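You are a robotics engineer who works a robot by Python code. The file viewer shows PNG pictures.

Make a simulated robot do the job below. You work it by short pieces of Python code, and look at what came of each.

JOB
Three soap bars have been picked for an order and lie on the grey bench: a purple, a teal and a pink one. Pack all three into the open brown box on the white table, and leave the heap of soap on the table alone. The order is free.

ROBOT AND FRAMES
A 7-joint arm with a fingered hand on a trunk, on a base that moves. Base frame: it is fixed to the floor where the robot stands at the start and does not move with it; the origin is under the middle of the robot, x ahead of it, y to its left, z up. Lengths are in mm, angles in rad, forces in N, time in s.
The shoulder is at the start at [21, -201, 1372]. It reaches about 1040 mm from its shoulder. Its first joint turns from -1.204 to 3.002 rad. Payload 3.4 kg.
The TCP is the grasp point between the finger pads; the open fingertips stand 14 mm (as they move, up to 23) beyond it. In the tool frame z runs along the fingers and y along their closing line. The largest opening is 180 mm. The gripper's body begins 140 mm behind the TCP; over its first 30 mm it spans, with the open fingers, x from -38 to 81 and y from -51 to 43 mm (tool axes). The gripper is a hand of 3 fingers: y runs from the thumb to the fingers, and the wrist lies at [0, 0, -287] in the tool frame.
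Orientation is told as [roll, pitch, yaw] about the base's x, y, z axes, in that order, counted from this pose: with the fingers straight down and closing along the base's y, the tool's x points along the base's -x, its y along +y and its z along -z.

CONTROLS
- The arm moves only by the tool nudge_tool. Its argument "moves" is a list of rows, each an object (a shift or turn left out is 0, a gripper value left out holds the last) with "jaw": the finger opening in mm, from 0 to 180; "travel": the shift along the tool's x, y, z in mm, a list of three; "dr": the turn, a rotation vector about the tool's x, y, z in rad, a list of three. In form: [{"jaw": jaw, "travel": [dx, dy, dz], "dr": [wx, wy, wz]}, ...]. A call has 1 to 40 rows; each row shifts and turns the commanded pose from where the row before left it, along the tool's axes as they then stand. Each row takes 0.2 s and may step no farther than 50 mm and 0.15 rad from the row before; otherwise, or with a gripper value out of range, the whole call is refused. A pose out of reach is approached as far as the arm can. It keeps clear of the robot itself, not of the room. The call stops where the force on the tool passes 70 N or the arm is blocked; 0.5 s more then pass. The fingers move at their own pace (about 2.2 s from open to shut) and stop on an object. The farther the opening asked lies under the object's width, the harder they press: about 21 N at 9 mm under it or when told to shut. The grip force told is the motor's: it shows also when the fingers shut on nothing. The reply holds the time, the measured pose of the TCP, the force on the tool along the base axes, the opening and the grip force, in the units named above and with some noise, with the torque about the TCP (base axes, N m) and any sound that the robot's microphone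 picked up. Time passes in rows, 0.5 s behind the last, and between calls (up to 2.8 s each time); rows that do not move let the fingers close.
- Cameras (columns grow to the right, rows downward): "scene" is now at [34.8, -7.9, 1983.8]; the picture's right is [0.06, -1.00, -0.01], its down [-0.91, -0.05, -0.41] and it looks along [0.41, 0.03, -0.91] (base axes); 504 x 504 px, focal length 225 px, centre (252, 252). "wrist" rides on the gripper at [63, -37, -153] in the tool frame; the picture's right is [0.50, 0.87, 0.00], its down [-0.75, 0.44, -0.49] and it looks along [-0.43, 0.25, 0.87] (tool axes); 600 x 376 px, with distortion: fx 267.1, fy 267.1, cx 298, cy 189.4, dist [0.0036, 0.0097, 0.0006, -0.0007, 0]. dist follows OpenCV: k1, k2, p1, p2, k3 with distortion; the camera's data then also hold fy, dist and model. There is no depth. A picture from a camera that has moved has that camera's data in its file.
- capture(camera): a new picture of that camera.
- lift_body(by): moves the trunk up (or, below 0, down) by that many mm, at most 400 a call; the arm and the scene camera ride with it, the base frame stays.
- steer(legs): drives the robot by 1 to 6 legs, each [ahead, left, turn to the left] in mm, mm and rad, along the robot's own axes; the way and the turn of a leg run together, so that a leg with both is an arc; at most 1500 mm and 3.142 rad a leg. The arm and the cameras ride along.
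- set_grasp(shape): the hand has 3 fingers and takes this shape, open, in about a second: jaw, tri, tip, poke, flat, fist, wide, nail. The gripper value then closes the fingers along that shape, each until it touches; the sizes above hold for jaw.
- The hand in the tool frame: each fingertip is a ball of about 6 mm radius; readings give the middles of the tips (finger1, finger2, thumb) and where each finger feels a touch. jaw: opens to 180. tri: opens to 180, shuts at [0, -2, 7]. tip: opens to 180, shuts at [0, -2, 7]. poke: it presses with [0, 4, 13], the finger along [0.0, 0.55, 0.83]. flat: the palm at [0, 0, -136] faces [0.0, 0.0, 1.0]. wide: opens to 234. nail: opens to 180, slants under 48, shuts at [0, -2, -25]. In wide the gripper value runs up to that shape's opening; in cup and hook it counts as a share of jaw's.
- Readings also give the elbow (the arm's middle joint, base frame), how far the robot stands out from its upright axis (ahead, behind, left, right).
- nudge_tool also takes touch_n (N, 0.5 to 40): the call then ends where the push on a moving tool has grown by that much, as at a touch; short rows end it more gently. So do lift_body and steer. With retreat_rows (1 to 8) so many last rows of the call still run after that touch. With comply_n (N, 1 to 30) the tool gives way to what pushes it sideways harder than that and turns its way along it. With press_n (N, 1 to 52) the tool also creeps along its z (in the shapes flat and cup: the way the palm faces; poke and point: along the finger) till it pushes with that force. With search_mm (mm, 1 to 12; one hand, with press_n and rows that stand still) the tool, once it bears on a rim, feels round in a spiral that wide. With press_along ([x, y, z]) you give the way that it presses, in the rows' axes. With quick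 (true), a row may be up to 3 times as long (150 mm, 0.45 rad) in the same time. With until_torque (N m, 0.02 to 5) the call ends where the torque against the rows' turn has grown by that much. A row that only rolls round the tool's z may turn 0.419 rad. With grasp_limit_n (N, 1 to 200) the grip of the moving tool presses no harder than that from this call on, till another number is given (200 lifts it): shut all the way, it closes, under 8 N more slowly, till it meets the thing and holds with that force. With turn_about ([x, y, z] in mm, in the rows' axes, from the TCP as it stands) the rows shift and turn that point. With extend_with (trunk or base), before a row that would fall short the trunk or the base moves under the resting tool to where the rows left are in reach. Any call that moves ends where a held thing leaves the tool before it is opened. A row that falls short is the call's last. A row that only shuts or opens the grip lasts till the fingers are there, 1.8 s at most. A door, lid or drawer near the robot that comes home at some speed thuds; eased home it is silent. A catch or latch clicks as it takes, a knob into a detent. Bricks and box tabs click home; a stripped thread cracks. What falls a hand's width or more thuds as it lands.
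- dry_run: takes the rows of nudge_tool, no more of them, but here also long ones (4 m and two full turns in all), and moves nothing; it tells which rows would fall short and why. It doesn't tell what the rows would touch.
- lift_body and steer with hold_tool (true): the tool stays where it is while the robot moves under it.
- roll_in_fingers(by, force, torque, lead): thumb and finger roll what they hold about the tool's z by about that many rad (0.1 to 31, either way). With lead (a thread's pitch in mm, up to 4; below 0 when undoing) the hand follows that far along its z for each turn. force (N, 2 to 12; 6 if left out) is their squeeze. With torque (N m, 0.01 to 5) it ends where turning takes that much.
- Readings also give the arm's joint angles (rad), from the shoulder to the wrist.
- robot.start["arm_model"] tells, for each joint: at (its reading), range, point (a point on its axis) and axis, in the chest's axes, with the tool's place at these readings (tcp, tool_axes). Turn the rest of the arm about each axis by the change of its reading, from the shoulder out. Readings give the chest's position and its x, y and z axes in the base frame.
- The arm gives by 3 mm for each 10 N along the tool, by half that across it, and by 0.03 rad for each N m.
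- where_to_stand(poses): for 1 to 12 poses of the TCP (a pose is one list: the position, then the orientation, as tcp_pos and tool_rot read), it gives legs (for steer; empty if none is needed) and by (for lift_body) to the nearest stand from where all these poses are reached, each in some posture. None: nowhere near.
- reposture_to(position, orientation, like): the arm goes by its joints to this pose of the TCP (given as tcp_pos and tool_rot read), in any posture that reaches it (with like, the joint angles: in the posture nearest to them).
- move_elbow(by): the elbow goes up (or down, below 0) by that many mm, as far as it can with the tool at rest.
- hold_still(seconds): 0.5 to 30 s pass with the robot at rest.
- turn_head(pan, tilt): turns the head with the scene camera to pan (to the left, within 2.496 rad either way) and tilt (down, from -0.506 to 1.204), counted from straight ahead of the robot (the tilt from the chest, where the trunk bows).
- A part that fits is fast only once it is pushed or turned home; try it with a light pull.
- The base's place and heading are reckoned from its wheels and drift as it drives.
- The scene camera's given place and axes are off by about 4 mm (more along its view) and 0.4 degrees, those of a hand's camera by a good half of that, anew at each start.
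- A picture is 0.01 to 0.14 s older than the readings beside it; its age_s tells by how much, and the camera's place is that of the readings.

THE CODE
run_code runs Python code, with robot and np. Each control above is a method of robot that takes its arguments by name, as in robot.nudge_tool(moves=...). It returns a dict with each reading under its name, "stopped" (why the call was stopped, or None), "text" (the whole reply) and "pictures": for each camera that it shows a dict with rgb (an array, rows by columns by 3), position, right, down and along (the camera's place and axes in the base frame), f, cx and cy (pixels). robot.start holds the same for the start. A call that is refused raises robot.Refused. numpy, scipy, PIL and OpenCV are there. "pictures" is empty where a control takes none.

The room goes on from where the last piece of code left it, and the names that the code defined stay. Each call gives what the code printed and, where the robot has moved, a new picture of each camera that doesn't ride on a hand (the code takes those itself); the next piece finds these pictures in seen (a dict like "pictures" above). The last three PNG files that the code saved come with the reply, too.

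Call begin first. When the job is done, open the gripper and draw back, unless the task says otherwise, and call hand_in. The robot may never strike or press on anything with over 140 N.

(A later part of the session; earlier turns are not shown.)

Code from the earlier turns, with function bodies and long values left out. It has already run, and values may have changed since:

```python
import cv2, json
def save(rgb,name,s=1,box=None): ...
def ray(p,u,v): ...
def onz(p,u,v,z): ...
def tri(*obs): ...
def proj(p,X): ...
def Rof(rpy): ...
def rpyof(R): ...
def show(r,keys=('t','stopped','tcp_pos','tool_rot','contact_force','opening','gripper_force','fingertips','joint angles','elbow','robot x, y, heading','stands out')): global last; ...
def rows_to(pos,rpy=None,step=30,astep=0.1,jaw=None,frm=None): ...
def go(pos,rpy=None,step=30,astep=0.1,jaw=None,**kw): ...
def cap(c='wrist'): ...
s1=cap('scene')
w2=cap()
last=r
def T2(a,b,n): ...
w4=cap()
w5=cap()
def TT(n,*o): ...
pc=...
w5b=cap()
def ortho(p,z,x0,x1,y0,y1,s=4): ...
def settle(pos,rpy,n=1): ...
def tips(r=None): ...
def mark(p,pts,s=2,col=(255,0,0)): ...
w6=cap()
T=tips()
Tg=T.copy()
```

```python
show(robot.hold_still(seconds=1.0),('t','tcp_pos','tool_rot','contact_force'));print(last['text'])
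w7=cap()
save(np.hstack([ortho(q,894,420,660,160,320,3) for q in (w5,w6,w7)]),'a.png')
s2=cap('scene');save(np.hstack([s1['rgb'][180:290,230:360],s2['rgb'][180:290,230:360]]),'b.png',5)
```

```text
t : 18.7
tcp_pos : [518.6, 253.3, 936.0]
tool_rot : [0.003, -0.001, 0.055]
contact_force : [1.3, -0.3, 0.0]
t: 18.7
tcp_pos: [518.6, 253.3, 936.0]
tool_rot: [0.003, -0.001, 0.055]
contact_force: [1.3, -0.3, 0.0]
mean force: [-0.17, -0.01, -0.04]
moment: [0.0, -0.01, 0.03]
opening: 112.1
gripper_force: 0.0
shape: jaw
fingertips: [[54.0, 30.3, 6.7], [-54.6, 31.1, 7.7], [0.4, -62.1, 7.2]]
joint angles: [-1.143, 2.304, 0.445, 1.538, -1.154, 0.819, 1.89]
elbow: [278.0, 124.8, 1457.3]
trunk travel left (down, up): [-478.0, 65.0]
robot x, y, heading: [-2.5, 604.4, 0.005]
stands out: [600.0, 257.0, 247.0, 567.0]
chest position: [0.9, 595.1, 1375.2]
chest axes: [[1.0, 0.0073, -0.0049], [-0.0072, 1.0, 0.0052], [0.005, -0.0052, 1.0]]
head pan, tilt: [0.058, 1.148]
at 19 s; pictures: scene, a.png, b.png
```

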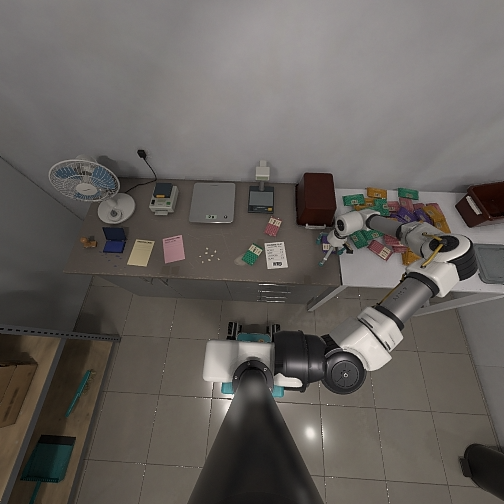

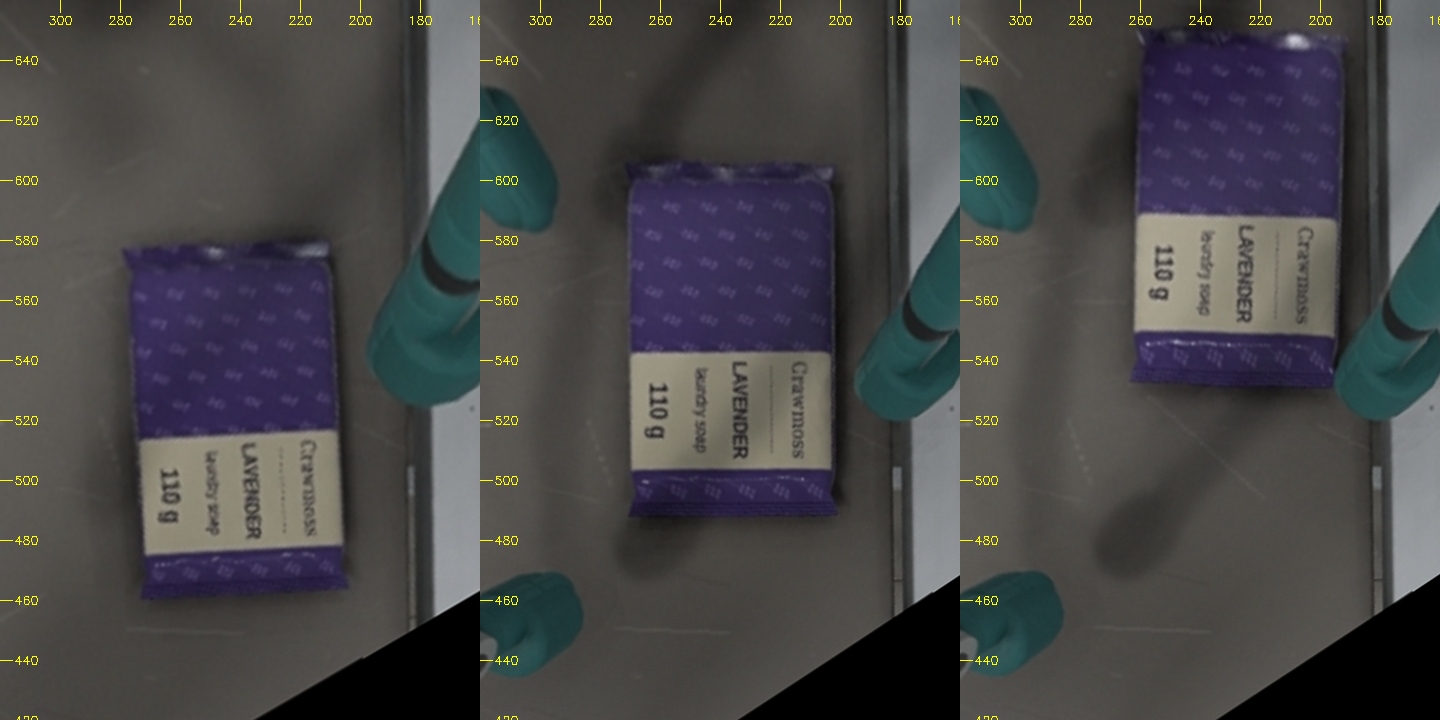

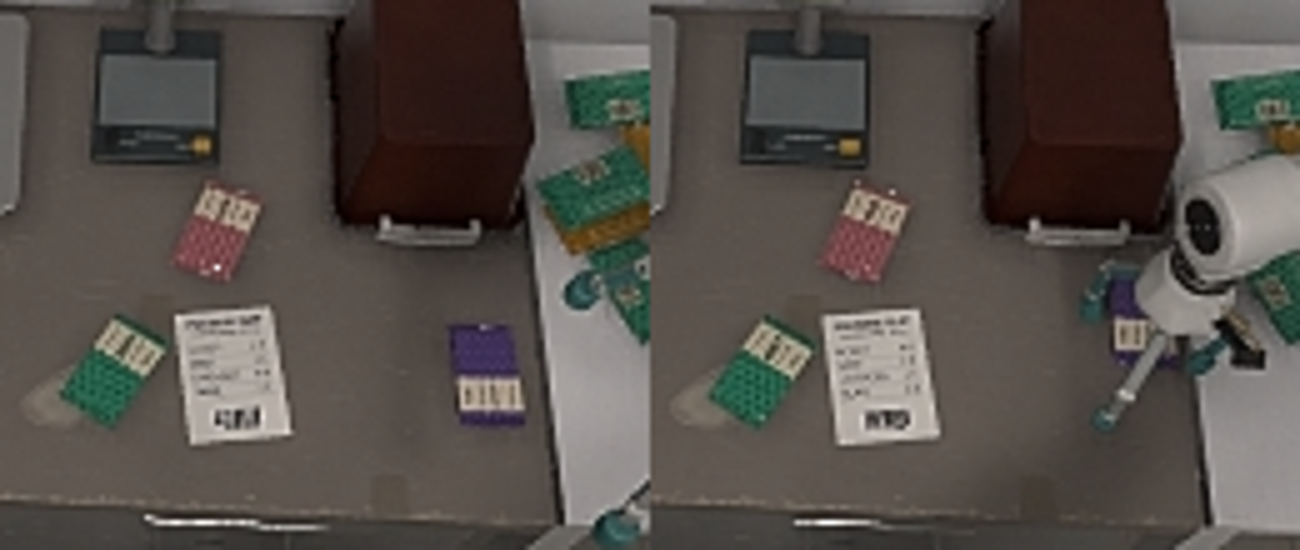

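```python
show(robot.hold_still(seconds=2.0),('t',));w8=cap()
show(robot.hold_still(seconds=2.0),('t',));w9=cap()
save(np.hstack([ortho(q,894,480,720,160,320,3) for q in (w7,w8,w9)]),'a.png');save(w9['rgb'],'b.png',2)
```

```text
t : 20.7
t : 22.7
at 23 s; pictures: scene, a.png, b.png
```

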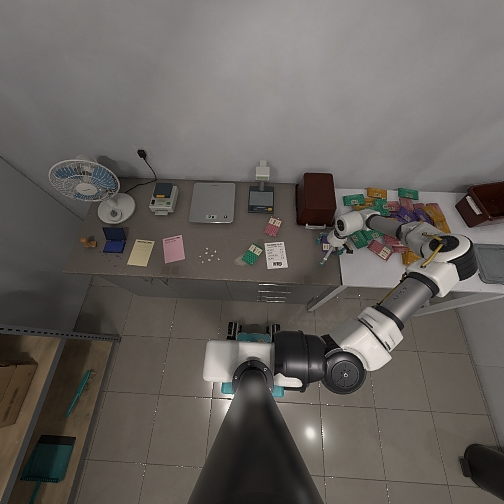

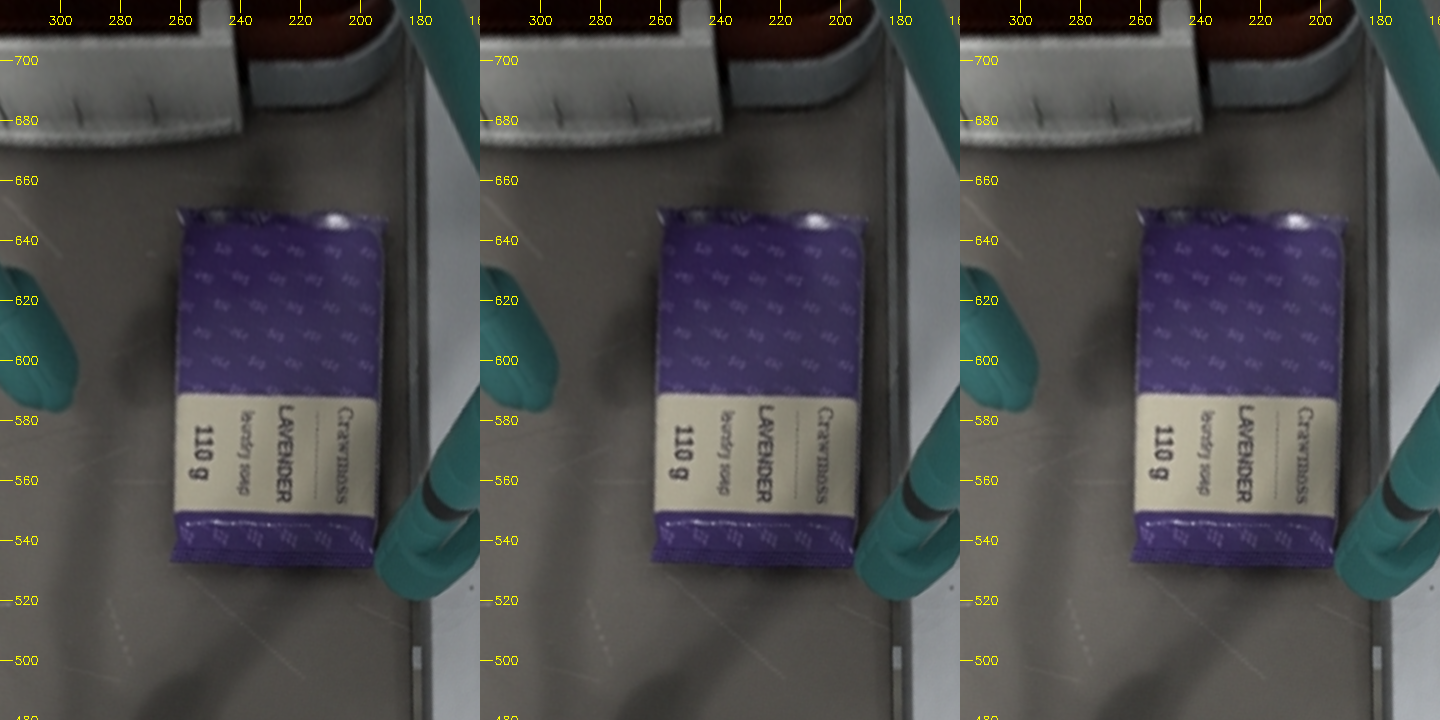

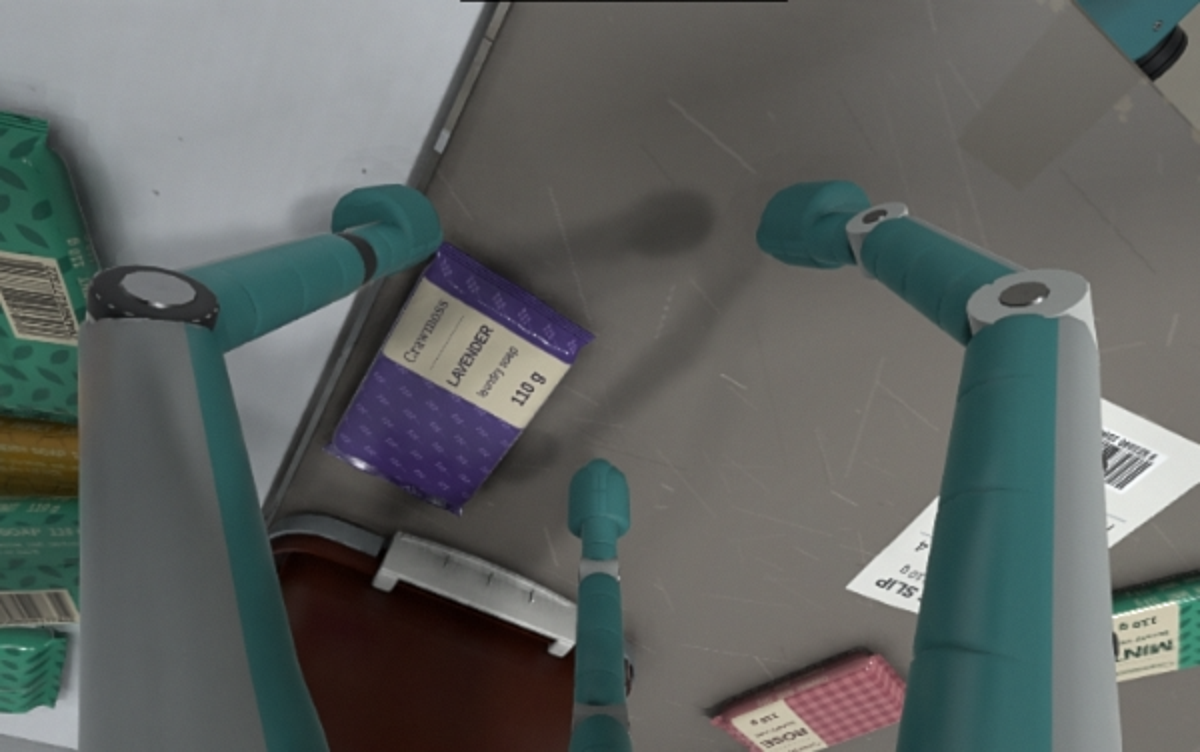

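```python
show(robot.nudge_tool(moves=[dict(jaw=36)]*2),('opening',))
go([590,232,940],[0,0,-0.03],step=20)
show(robot.hold_still(seconds=0.7),('tcp_pos','fingertips'))
w=cap();T=tips();T[:,2]=903;save(mark(w,T),'a.png');save(ortho(w,894,480,720,160,320,3),'b.png')
```

```text
opening : 34.7
t : 25.8
stopped : None
tcp_pos : [588.7, 233.2, 937.8]
tool_rot : [-0.004, 0.001, -0.027]
contact_force : [0.3, 0.4, 0.4]
opening : 34.5
gripper_force : 0.0
fingertips : [[21.0, 12.3, 8.2], [-21.0, 12.3, 6.7], [0.5, -24.9, 8.4]]
joint angles : [-1.157, 2.538, 0.197, 1.299, -0.648, 0.744, 1.618]
elbow : [326.9, 187.8, 1473.5]
robot x, y, heading : [-2.4, 604.5, 0.005]
stands out : [657.0, 257.0, 247.0, 505.0]
tcp_pos : [588.8, 233.3, 937.5]
fingertips : [[21.0, 12.3, 8.2], [-21.0, 12.3, 6.7], [0.5, -24.9, 8.4]]
at 26 s; pictures: scene, a.png, b.png
```

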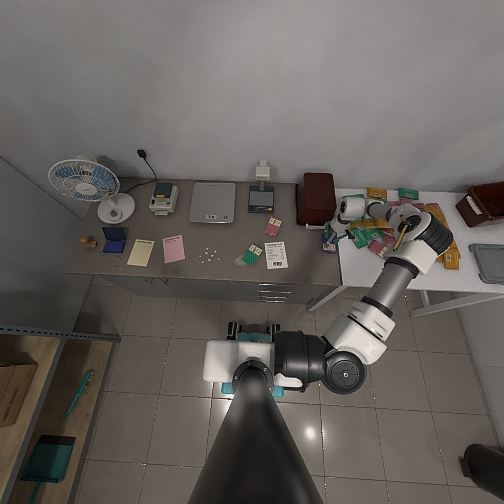

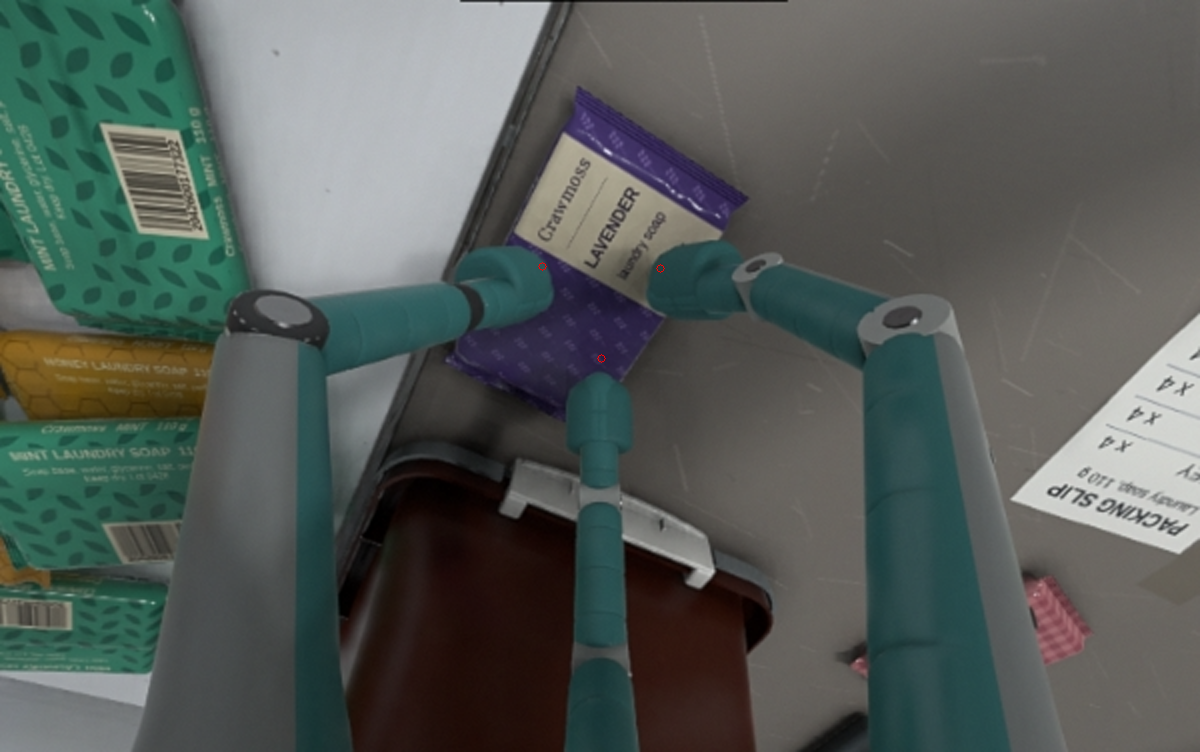

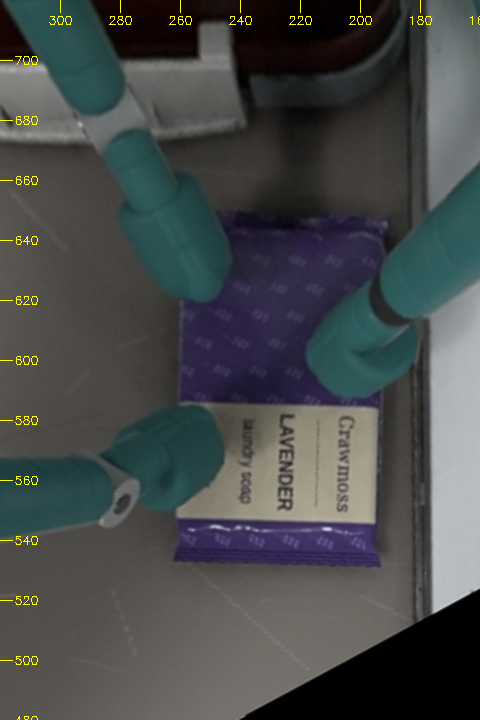

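```python
r=show(robot.lift_body(by=-130,hold_tool=True));print(r['chest position'],r['chest axes'])
r=go([590,232,905],[0,0,-0.03],step=3,touch_n=3);print(r['text'])
w=cap();save(w['rgb'],'a.png',2)
```

```text
t : 29.0
stopped : None
tcp_pos : [590.3, 232.9, 939.0]
tool_rot : [-0.006, -0.002, -0.026]
contact_force : [-0.3, -0.4, 0.5]
opening : 34.5
gripper_force : 0.0
fingertips : [[21.0, 12.3, 8.2], [-21.0, 12.3, 6.7], [0.5, -24.9, 8.4]]
joint angles : [-0.815, 2.527, 0.127, 1.421, -0.653, 0.909, 1.635]
elbow : [291.5, 182.7, 1427.7]
robot x, y, heading : [-2.5, 604.4, 0.005]
stands out : [658.0, 257.0, 247.0, 508.0]
[12.0, 595.6, 1242.8] [[0.9992, 0.0074, -0.0397], [-0.0072, 1.0, 0.005], [0.0398, -0.0047, 0.9992]]
t : 31.4
stopped : stopped in row 10: the force on the tool changed by as much as was asked; the commanded pose now lies on the row's line, as far along as the tool got
tcp_pos : [591.0, 232.3, 917.8]
tool_rot : [-0.005, 0.002, -0.033]
contact_force : [0.3, -0.5, -0.6]
opening : 35.4
gripper_force : 0.2
fingertips : [[21.0, 12.3, 8.2], [-21.0, 12.3, 6.7], [0.5, -24.9, 8.4]]
joint angles : [-0.899, 2.431, 0.293, 1.386, -0.831, 0.97, 1.735]
elbow : [287.8, 158.5, 1393.6]
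robot x, y, heading : [-2.6, 604.4, 0.005]
stands out : [658.0, 257.0, 247.0, 531.0]
t: 31.4
tcp_pos: [591.0, 232.3, 917.8]
tool_rot: [-0.005, 0.002, -0.033]
contact_force: [0.3, -0.5, -0.6]
moment: [0.01, -0.01, 0.03]
opening: 35.4
gripper_force: 0.2
shape: jaw
fingertips: [[21.0, 12.3, 8.2], [-21.0, 12.3, 6.7], [0.5, -24.9, 8.4]]
joint angles: [-0.899, 2.431, 0.293, 1.386, -0.831, 0.97, 1.735]
elbow: [287.8, 158.5, 1393.6]
joints allow a turn about the tool's z of: [1.396, -4.887]
trunk travel left (down, up): [-348.0, 194.0]
robot x, y, heading: [-2.6, 604.4, 0.005]
stands out: [658.0, 257.0, 247.0, 531.0]
chest position: [12.0, 596.2, 1241.2]
chest axes: [[0.9992, 0.0074, -0.0405], [-0.0072, 1.0, 0.005], [0.0405, -0.0047, 0.9992]]
head pan, tilt: [0.058, 1.148]
stopped in row 10: the force on the tool changed by as much as was asked; the commanded pose now lies on the row's line, as far along as the tool got
at 31 s; pictures: scene, a.png
```

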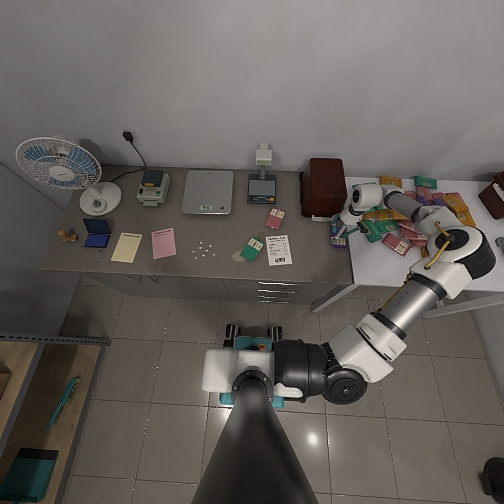

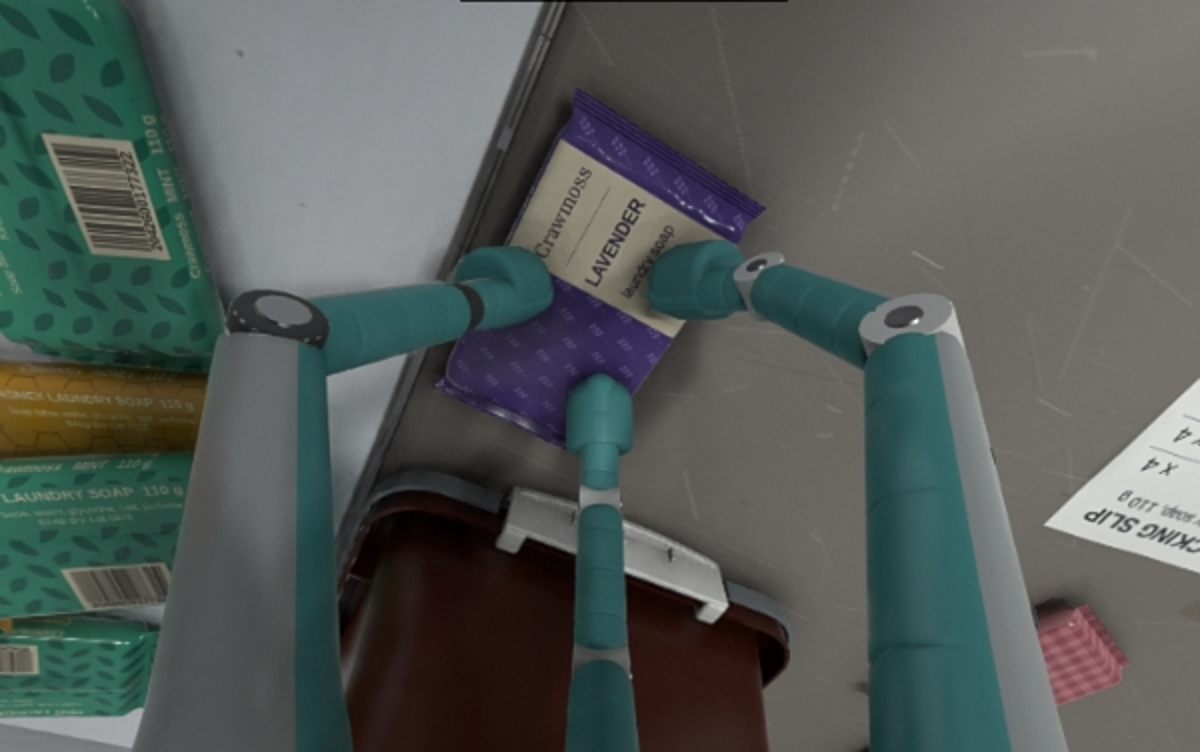

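```python
r=robot.nudge_tool(moves=[{}]*5,press_n=5);show(r,('stopped','tcp_pos','contact_force','mean force'))
rows=rows_to([525,275,last['tcp_pos'][2]],None,step=5)
r=robot.nudge_tool(moves=rows,press_n=5);print(r['text']);last=r
w=cap();save(w['rgb'],'a.png',2)
```

```text
stopped : None
tcp_pos : [591.2, 232.5, 917.5]
contact_force : [-0.9, -0.5, 5.8]
mean force : [-0.55, -0.29, 3.98]
t: 36.3
tcp_pos: [525.3, 274.7, 914.5]
tool_rot: [0.002, 0.002, -0.034]
contact_force: [-0.4, 0.3, -0.3]
moment: [-0.02, 0.01, 0.0]
opening: 35.0
gripper_force: 0.2
shape: jaw
fingertips: [[20.9, 13.2, 6.6], [-21.4, 12.6, 8.1], [0.1, -25.4, 8.2]]
joint angles: [-0.77, 2.426, 0.215, 1.669, -0.92, 0.852, 1.916]
elbow: [265.4, 156.4, 1421.8]
joints allow a turn about the tool's z of: [1.222, -5.061]
trunk travel left (down, up): [-348.0, 194.0]
robot x, y, heading: [-2.5, 604.4, 0.005]
stands out: [601.0, 257.0, 247.0, 535.0]
chest position: [12.5, 596.1, 1242.6]
chest axes: [[0.9992, 0.0074, -0.0402], [-0.0072, 1.0, 0.0049], [0.0403, -0.0046, 0.9992]]
head pan, tilt: [0.058, 1.148]
at 36 s; pictures: scene, a.png
```

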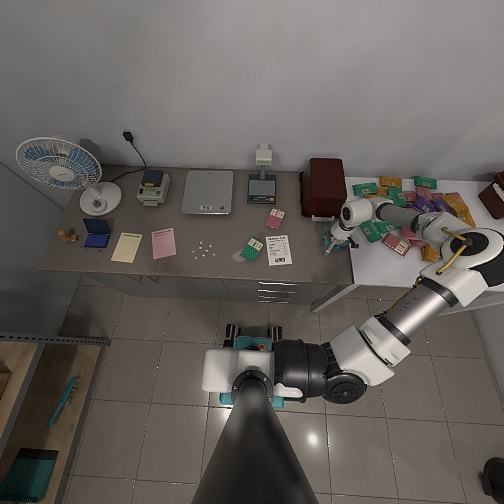

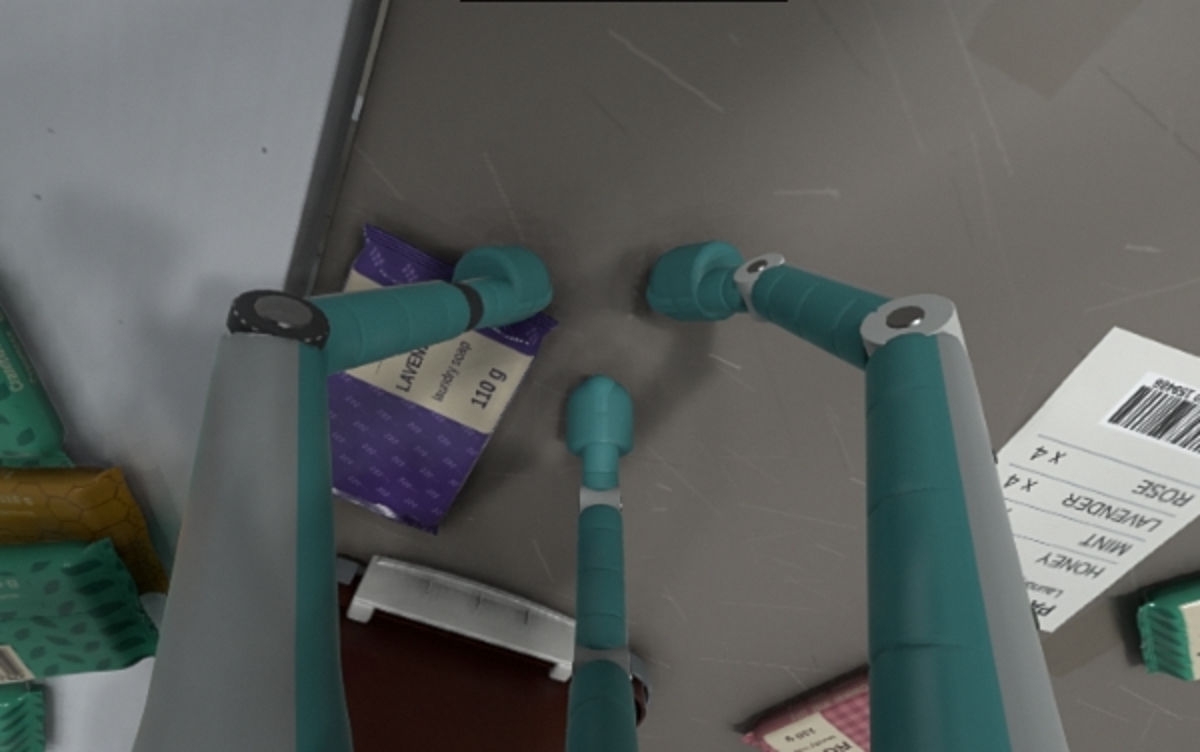

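```python
K=('t','stopped','tcp_pos','tool_rot','contact_force','opening')
def go(pos,rpy=None,step=30,astep=0.1,jaw=None,keys=K,**kw):
    r=robot.nudge_tool(moves=rows_to(pos,rpy,step,astep,jaw),**kw)
    return show(r,keys)
go([520,280,925],[0,0,-0.03],step=10)
go([500,310,915],[0,0,-0.03],step=20)
go([500,310,885],[0,0,-0.03],step=2,touch_n=3);print(tips())
go([500,310,950],[0,0,-0.03],step=20,jaw=100)
go([560,240,960],[0,0,-0.03],step=20)
robot.hold_still(seconds=0.5)
w=cap();save(w['rgb'],'a.png',2);save(ortho(w,894,480,720,140,320,4),'b.png')
```

```text
t : 37.4
stopped : None
tcp_pos : [518.8, 278.8, 923.4]
tool_rot : [0.001, 0.002, -0.034]
contact_force : [0.3, 0.2, 0.7]
opening : 35.0
t : 38.3
stopped : None
tcp_pos : [500.2, 311.5, 915.6]
tool_rot : [-0.007, -0.003, -0.024]
contact_force : [-0.4, -0.3, 0.2]
opening : 35.0
t : 40.5
stopped : stopped in row 9: the force on the tool changed by as much as was asked; the commanded pose now lies on the row's line, as far along as the tool got
tcp_pos : [500.4, 310.0, 901.9]
tool_rot : [-0.007, -0.001, -0.025]
contact_force : [0.0, 0.4, 0.2]
opening : 38.0
[[479.8 323.7 895.2]
 [521.9 321.2 895.1]
 [499.4 284.  895.3]]
t : 41.9
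stopped : None
tcp_pos : [499.5, 310.9, 949.7]
tool_rot : [0.003, 0.001, -0.034]
contact_force : [0.3, -0.4, -0.1]
opening : 99.2
t : 43.5
stopped : None
tcp_pos : [559.7, 238.2, 959.9]
tool_rot : [0.003, 0.001, -0.034]
contact_force : [0.4, -0.7, 0.8]
opening : 99.2
at 44 s; pictures: scene, a.png, b.png
```

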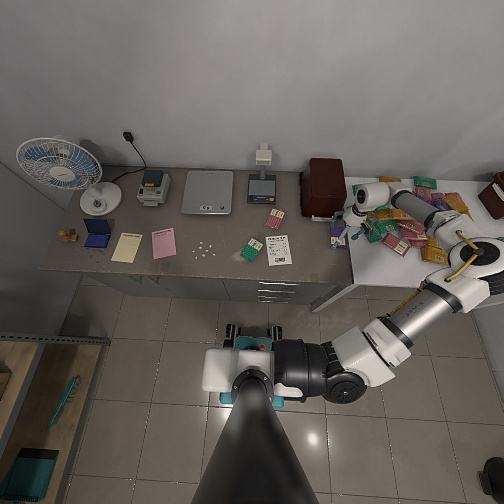

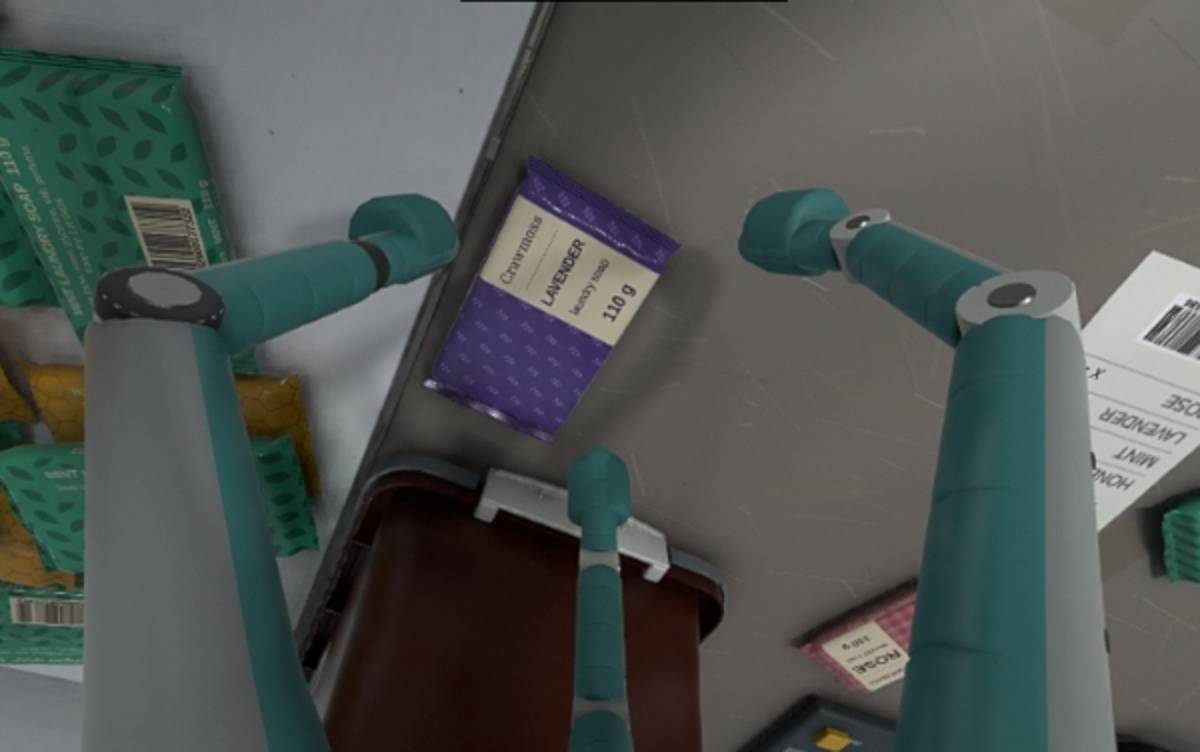

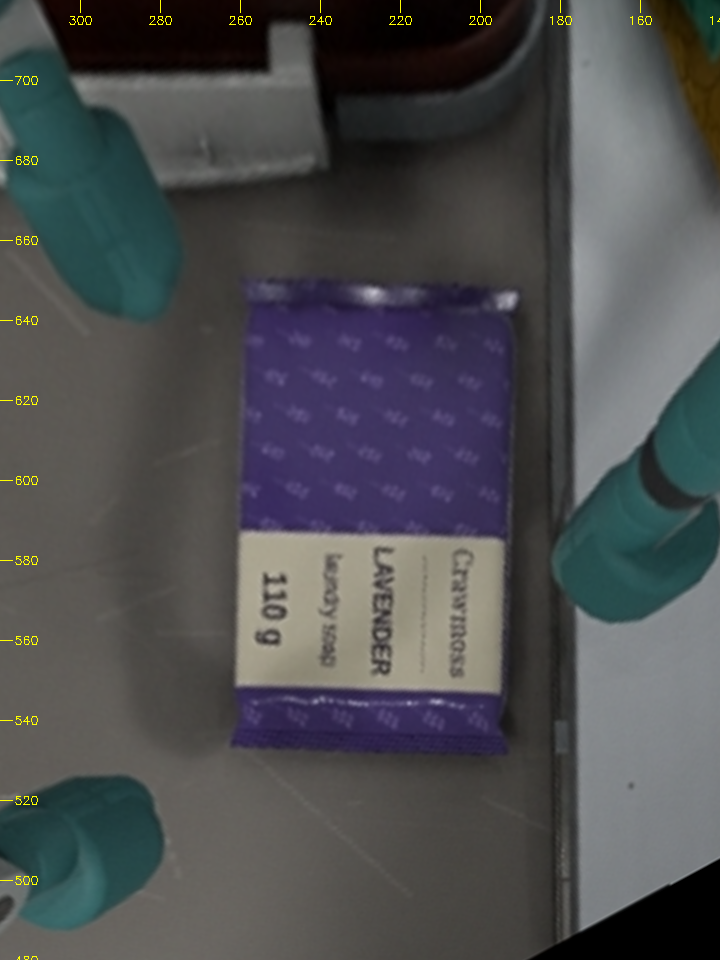

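```python
go([589,247.5,935],[0,0,-0.03],step=15,jaw=112)
show(robot.hold_still(seconds=0.6),K)
go([589,247.5,922],[0,0,-0.03],step=8)
show(robot.hold_still(seconds=0.5),K);print(tips())
w=cap();T=tips();T[:,2]=896;save(mark(w,T),'a.png');save(ortho(w,900,480,720,140,320,4),'b.png')
```

```text
t : 45.1
stopped : None
tcp_pos : [590.3, 248.8, 935.6]
tool_rot : [0.005, -0.002, -0.024]
contact_force : [-0.2, -0.8, -0.7]
opening : 110.6
t : 45.7
stopped : None
tcp_pos : [590.2, 248.9, 935.4]
tool_rot : [0.005, -0.003, -0.024]
contact_force : [-0.1, -0.2, 1.4]
opening : 110.6
t : 46.7
stopped : None
tcp_pos : [587.7, 247.6, 921.5]
tool_rot : [-0.002, -0.003, -0.034]
contact_force : [0.1, 0.8, -0.9]
opening : 110.6
t : 47.2
stopped : None
tcp_pos : [587.7, 247.6, 921.6]
tool_rot : [-0.002, -0.003, -0.034]
contact_force : [-0.1, 0.2, -0.3]
opening : 110.6
[[534.9 280.2 914.5]
 [641.9 276.9 914.2]
 [585.3 186.  914.5]]
at 47 s; pictures: scene, a.png, b.png
```

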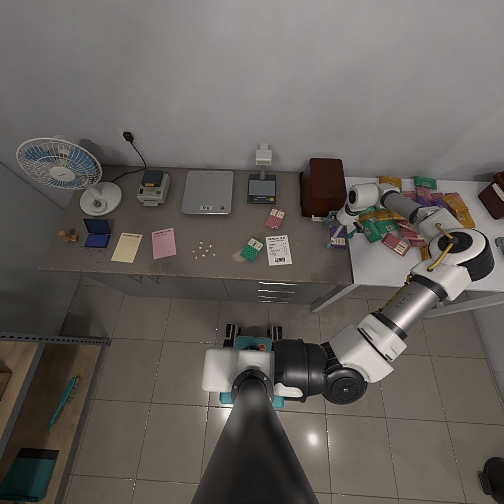

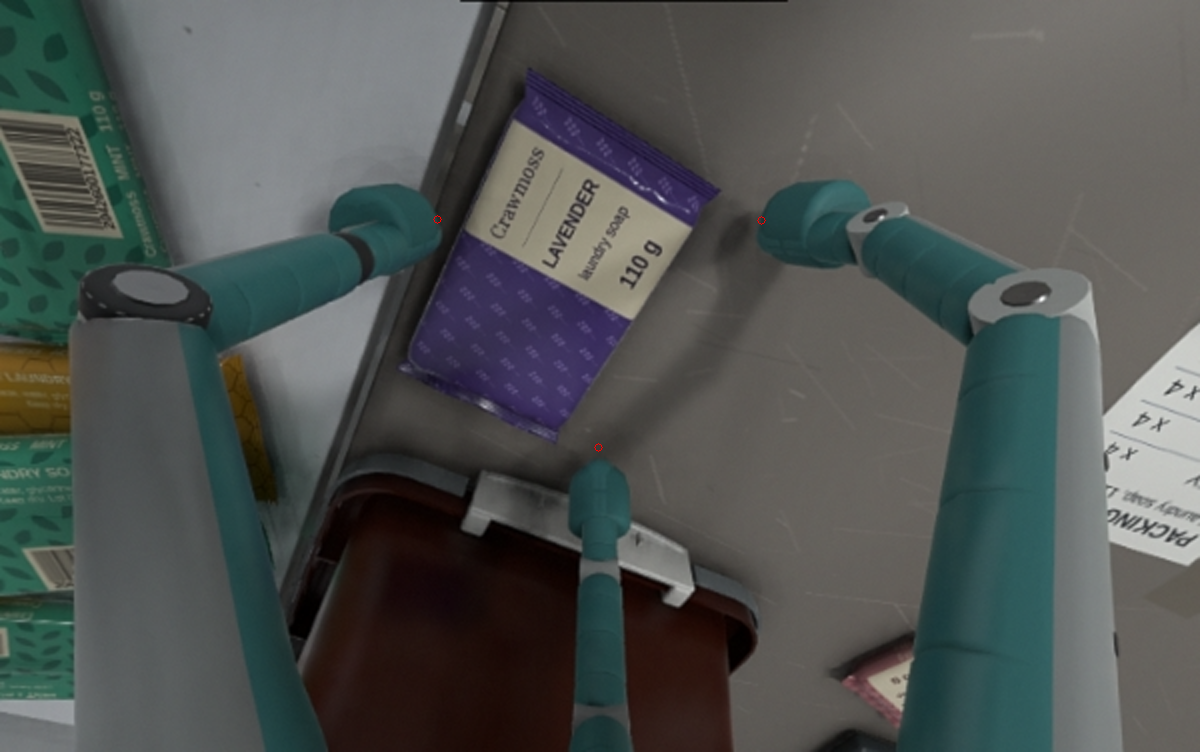

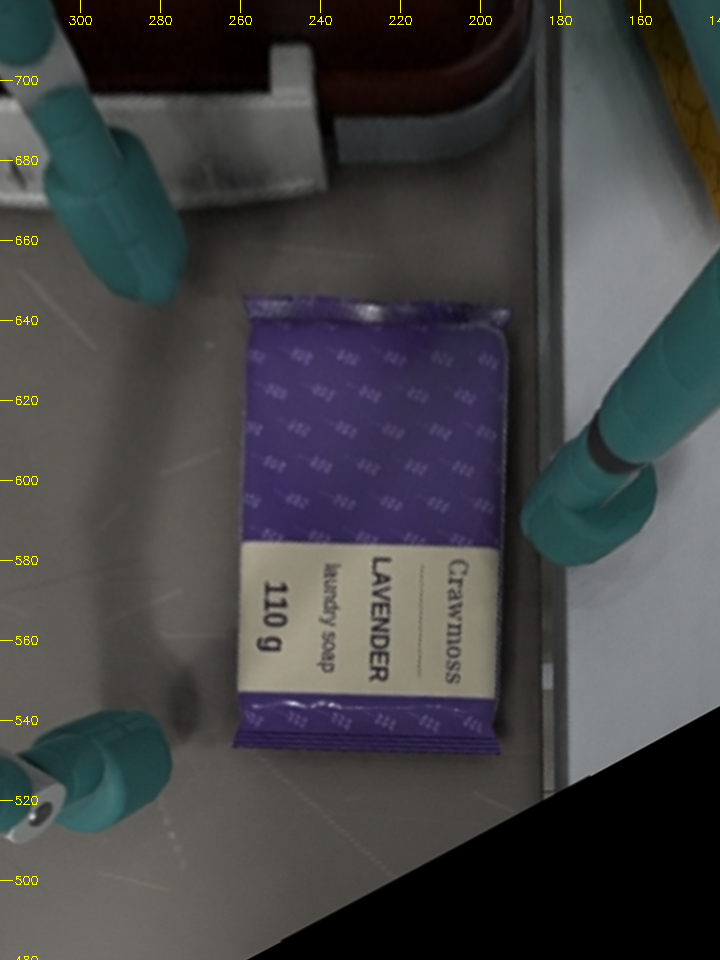

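```python
r=go([589,247.5,899],[0,0,-0.03],step=2,touch_n=3);print(tips());print([ (k,r[k]) for k in r if 'touch' in k or 'feel' in k or k=='moment'])
w=cap();save(w['rgb'],'a.png',2)
```

```text
t : 50.4
stopped : stopped in row 12: the force on the tool changed by as much as was asked; the commanded pose now lies on the row's line, as far along as the tool got
tcp_pos : [590.0, 248.5, 902.0]
tool_rot : [-0.001, 0.003, -0.033]
contact_force : [-0.6, 0.9, 0.4]
opening : 110.1
[[537.1 281.1 895.2]
 [644.4 277.6 894.9]
 [587.6 186.9 894.9]]
[('moment', [0.03, -0.06, 0.01]), ('touch', [None, [-55.9, 31.5, 14.4], [-4.0, -68.9, 2.3]])]
at 50 s; pictures: scene, a.png
```

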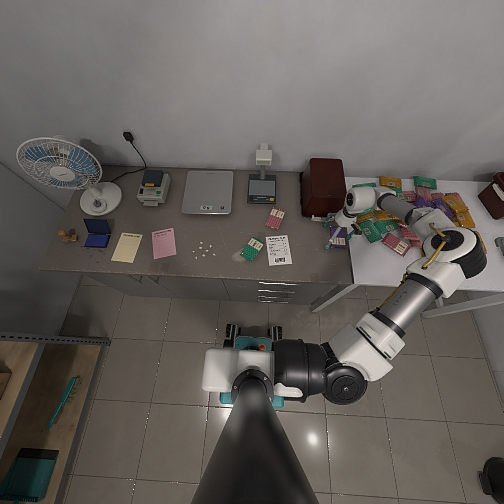

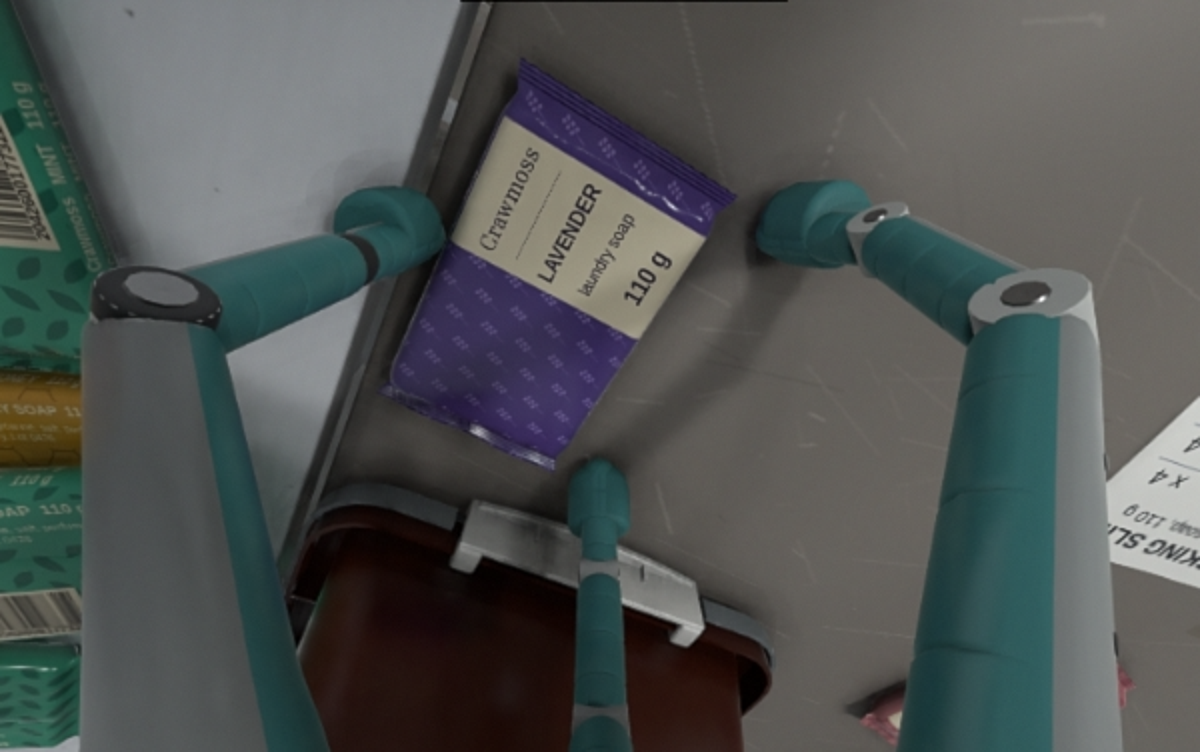

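```python
KG=('t','stopped','tcp_pos','tool_rot','contact_force','opening','gripper_force','fingertips','touch')
r=robot.nudge_tool(moves=[dict(travel=[0,0,-1],jaw=105),dict(jaw=100),dict(jaw=95),dict(jaw=90),{},{}],grasp_limit_n=12);show(r,KG)
w=cap();save(w['rgb'],'a.png',2)
r=robot.nudge_tool(moves=[dict(jaw=85),dict(jaw=80),dict(jaw=72),{},{},{}],grasp_limit_n=12);show(r,KG)
w=cap();save(w['rgb'],'b.png',2)
```

```text
t : 53.1
stopped : None
tcp_pos : [588.7, 247.7, 903.6]
tool_rot : [-0.002, 0.006, -0.035]
contact_force : [0.5, -0.2, 0.0]
opening : 91.4
gripper_force : 5.7
fingertips : [[44.9, 26.6, 6.9], [-44.5, 24.9, 7.3], [0.2, -52.8, 7.6]]
touch : [[45.2, 20.9, 6.8], [-43.8, 20.1, 6.9], [0.3, -47.8, 7.6]]
t : 54.9
stopped : None
tcp_pos : [588.7, 247.7, 903.4]
tool_rot : [-0.002, 0.006, -0.035]
contact_force : [1.2, 0.7, 0.6]
opening : 85.8
gripper_force : 11.6
fingertips : [[39.1, 23.5, 7.6], [-39.0, 21.6, 7.4], [-0.2, -53.9, 7.1]]
touch : [[38.9, 19.0, 7.2], [-38.0, 17.3, 6.9], [-0.4, -51.6, 6.4]]
at 55 s; pictures: scene, a.png, b.png
```

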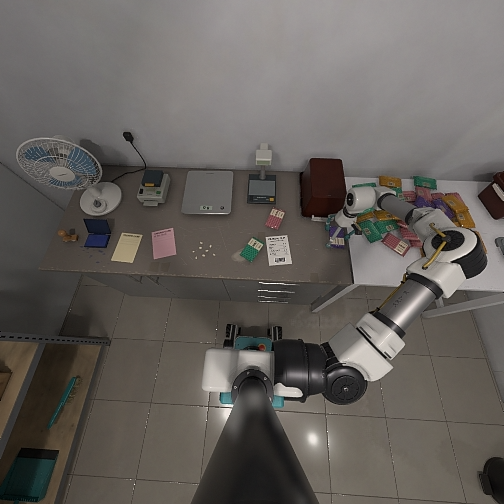

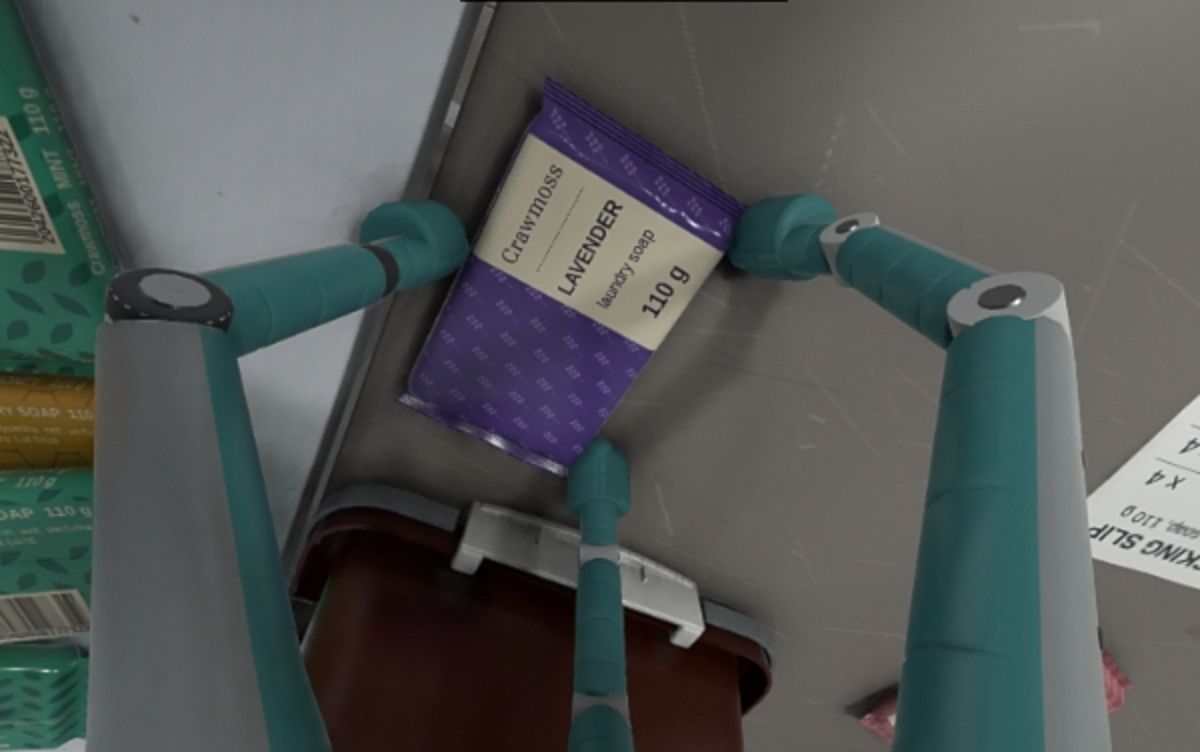

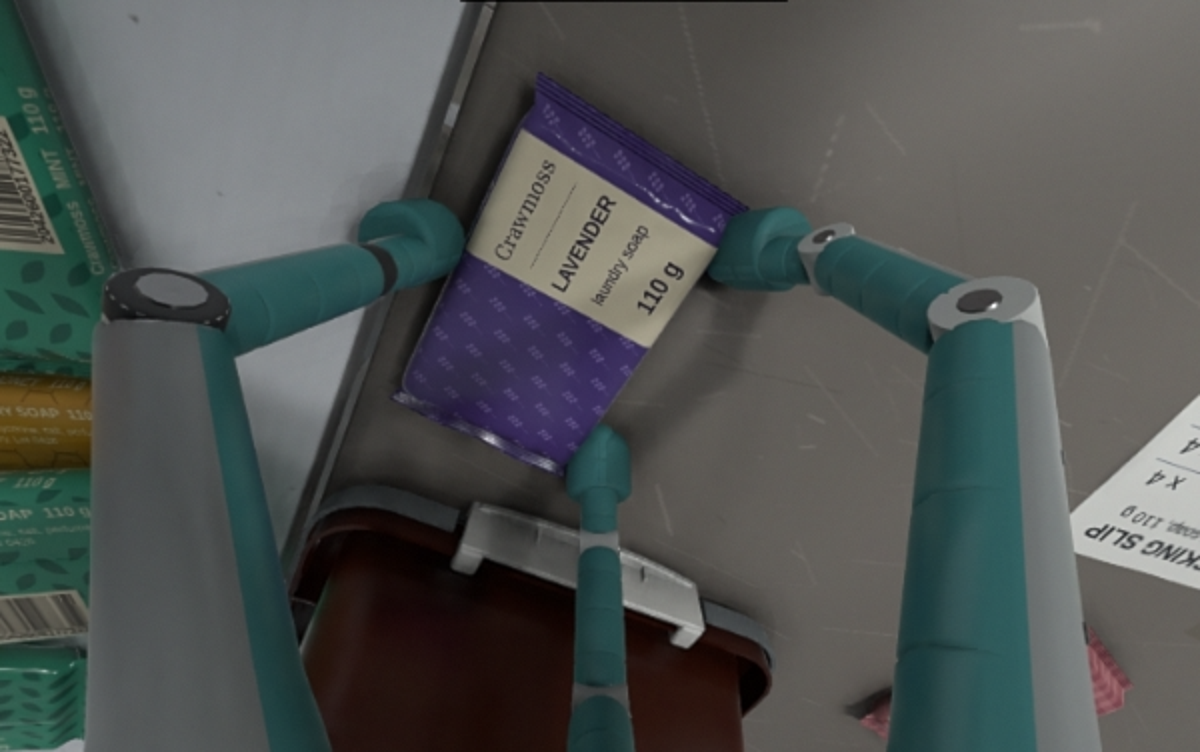

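```python
go([585,252,935],None,step=6,keys=KG)
r=show(robot.hold_still(seconds=1.0),KG+('mean force',))
w=cap();save(w['rgb'],'a.png',2)
```

```text
t : 56.7
stopped : None
tcp_pos : [585.6, 251.2, 934.1]
tool_rot : [-0.002, 0.006, -0.035]
contact_force : [0.2, 1.0, -1.5]
opening : 85.9
gripper_force : 11.9
fingertips : [[38.6, 21.6, 7.5], [-39.0, 21.6, 7.4], [-0.2, -53.9, 7.1]]
touch : [[38.2, 17.3, 6.4], [-39.2, 19.0, 7.2], [0.6, -50.6, 6.7]]
t : 57.7
stopped : None
tcp_pos : [585.6, 251.2, 934.3]
tool_rot : [-0.002, 0.006, -0.033]
contact_force : [0.0, 0.3, -1.8]
opening : 85.9
gripper_force : 11.6
fingertips : [[38.6, 21.6, 7.5], [-39.0, 21.6, 7.4], [-0.2, -53.9, 7.1]]
touch : [[39.5, 17.4, 7.1], [-38.7, 17.4, 7.3], [-0.6, -50.7, 6.9]]
mean force : [-0.01, -0.06, -1.07]
at 58 s; pictures: scene, a.png
```

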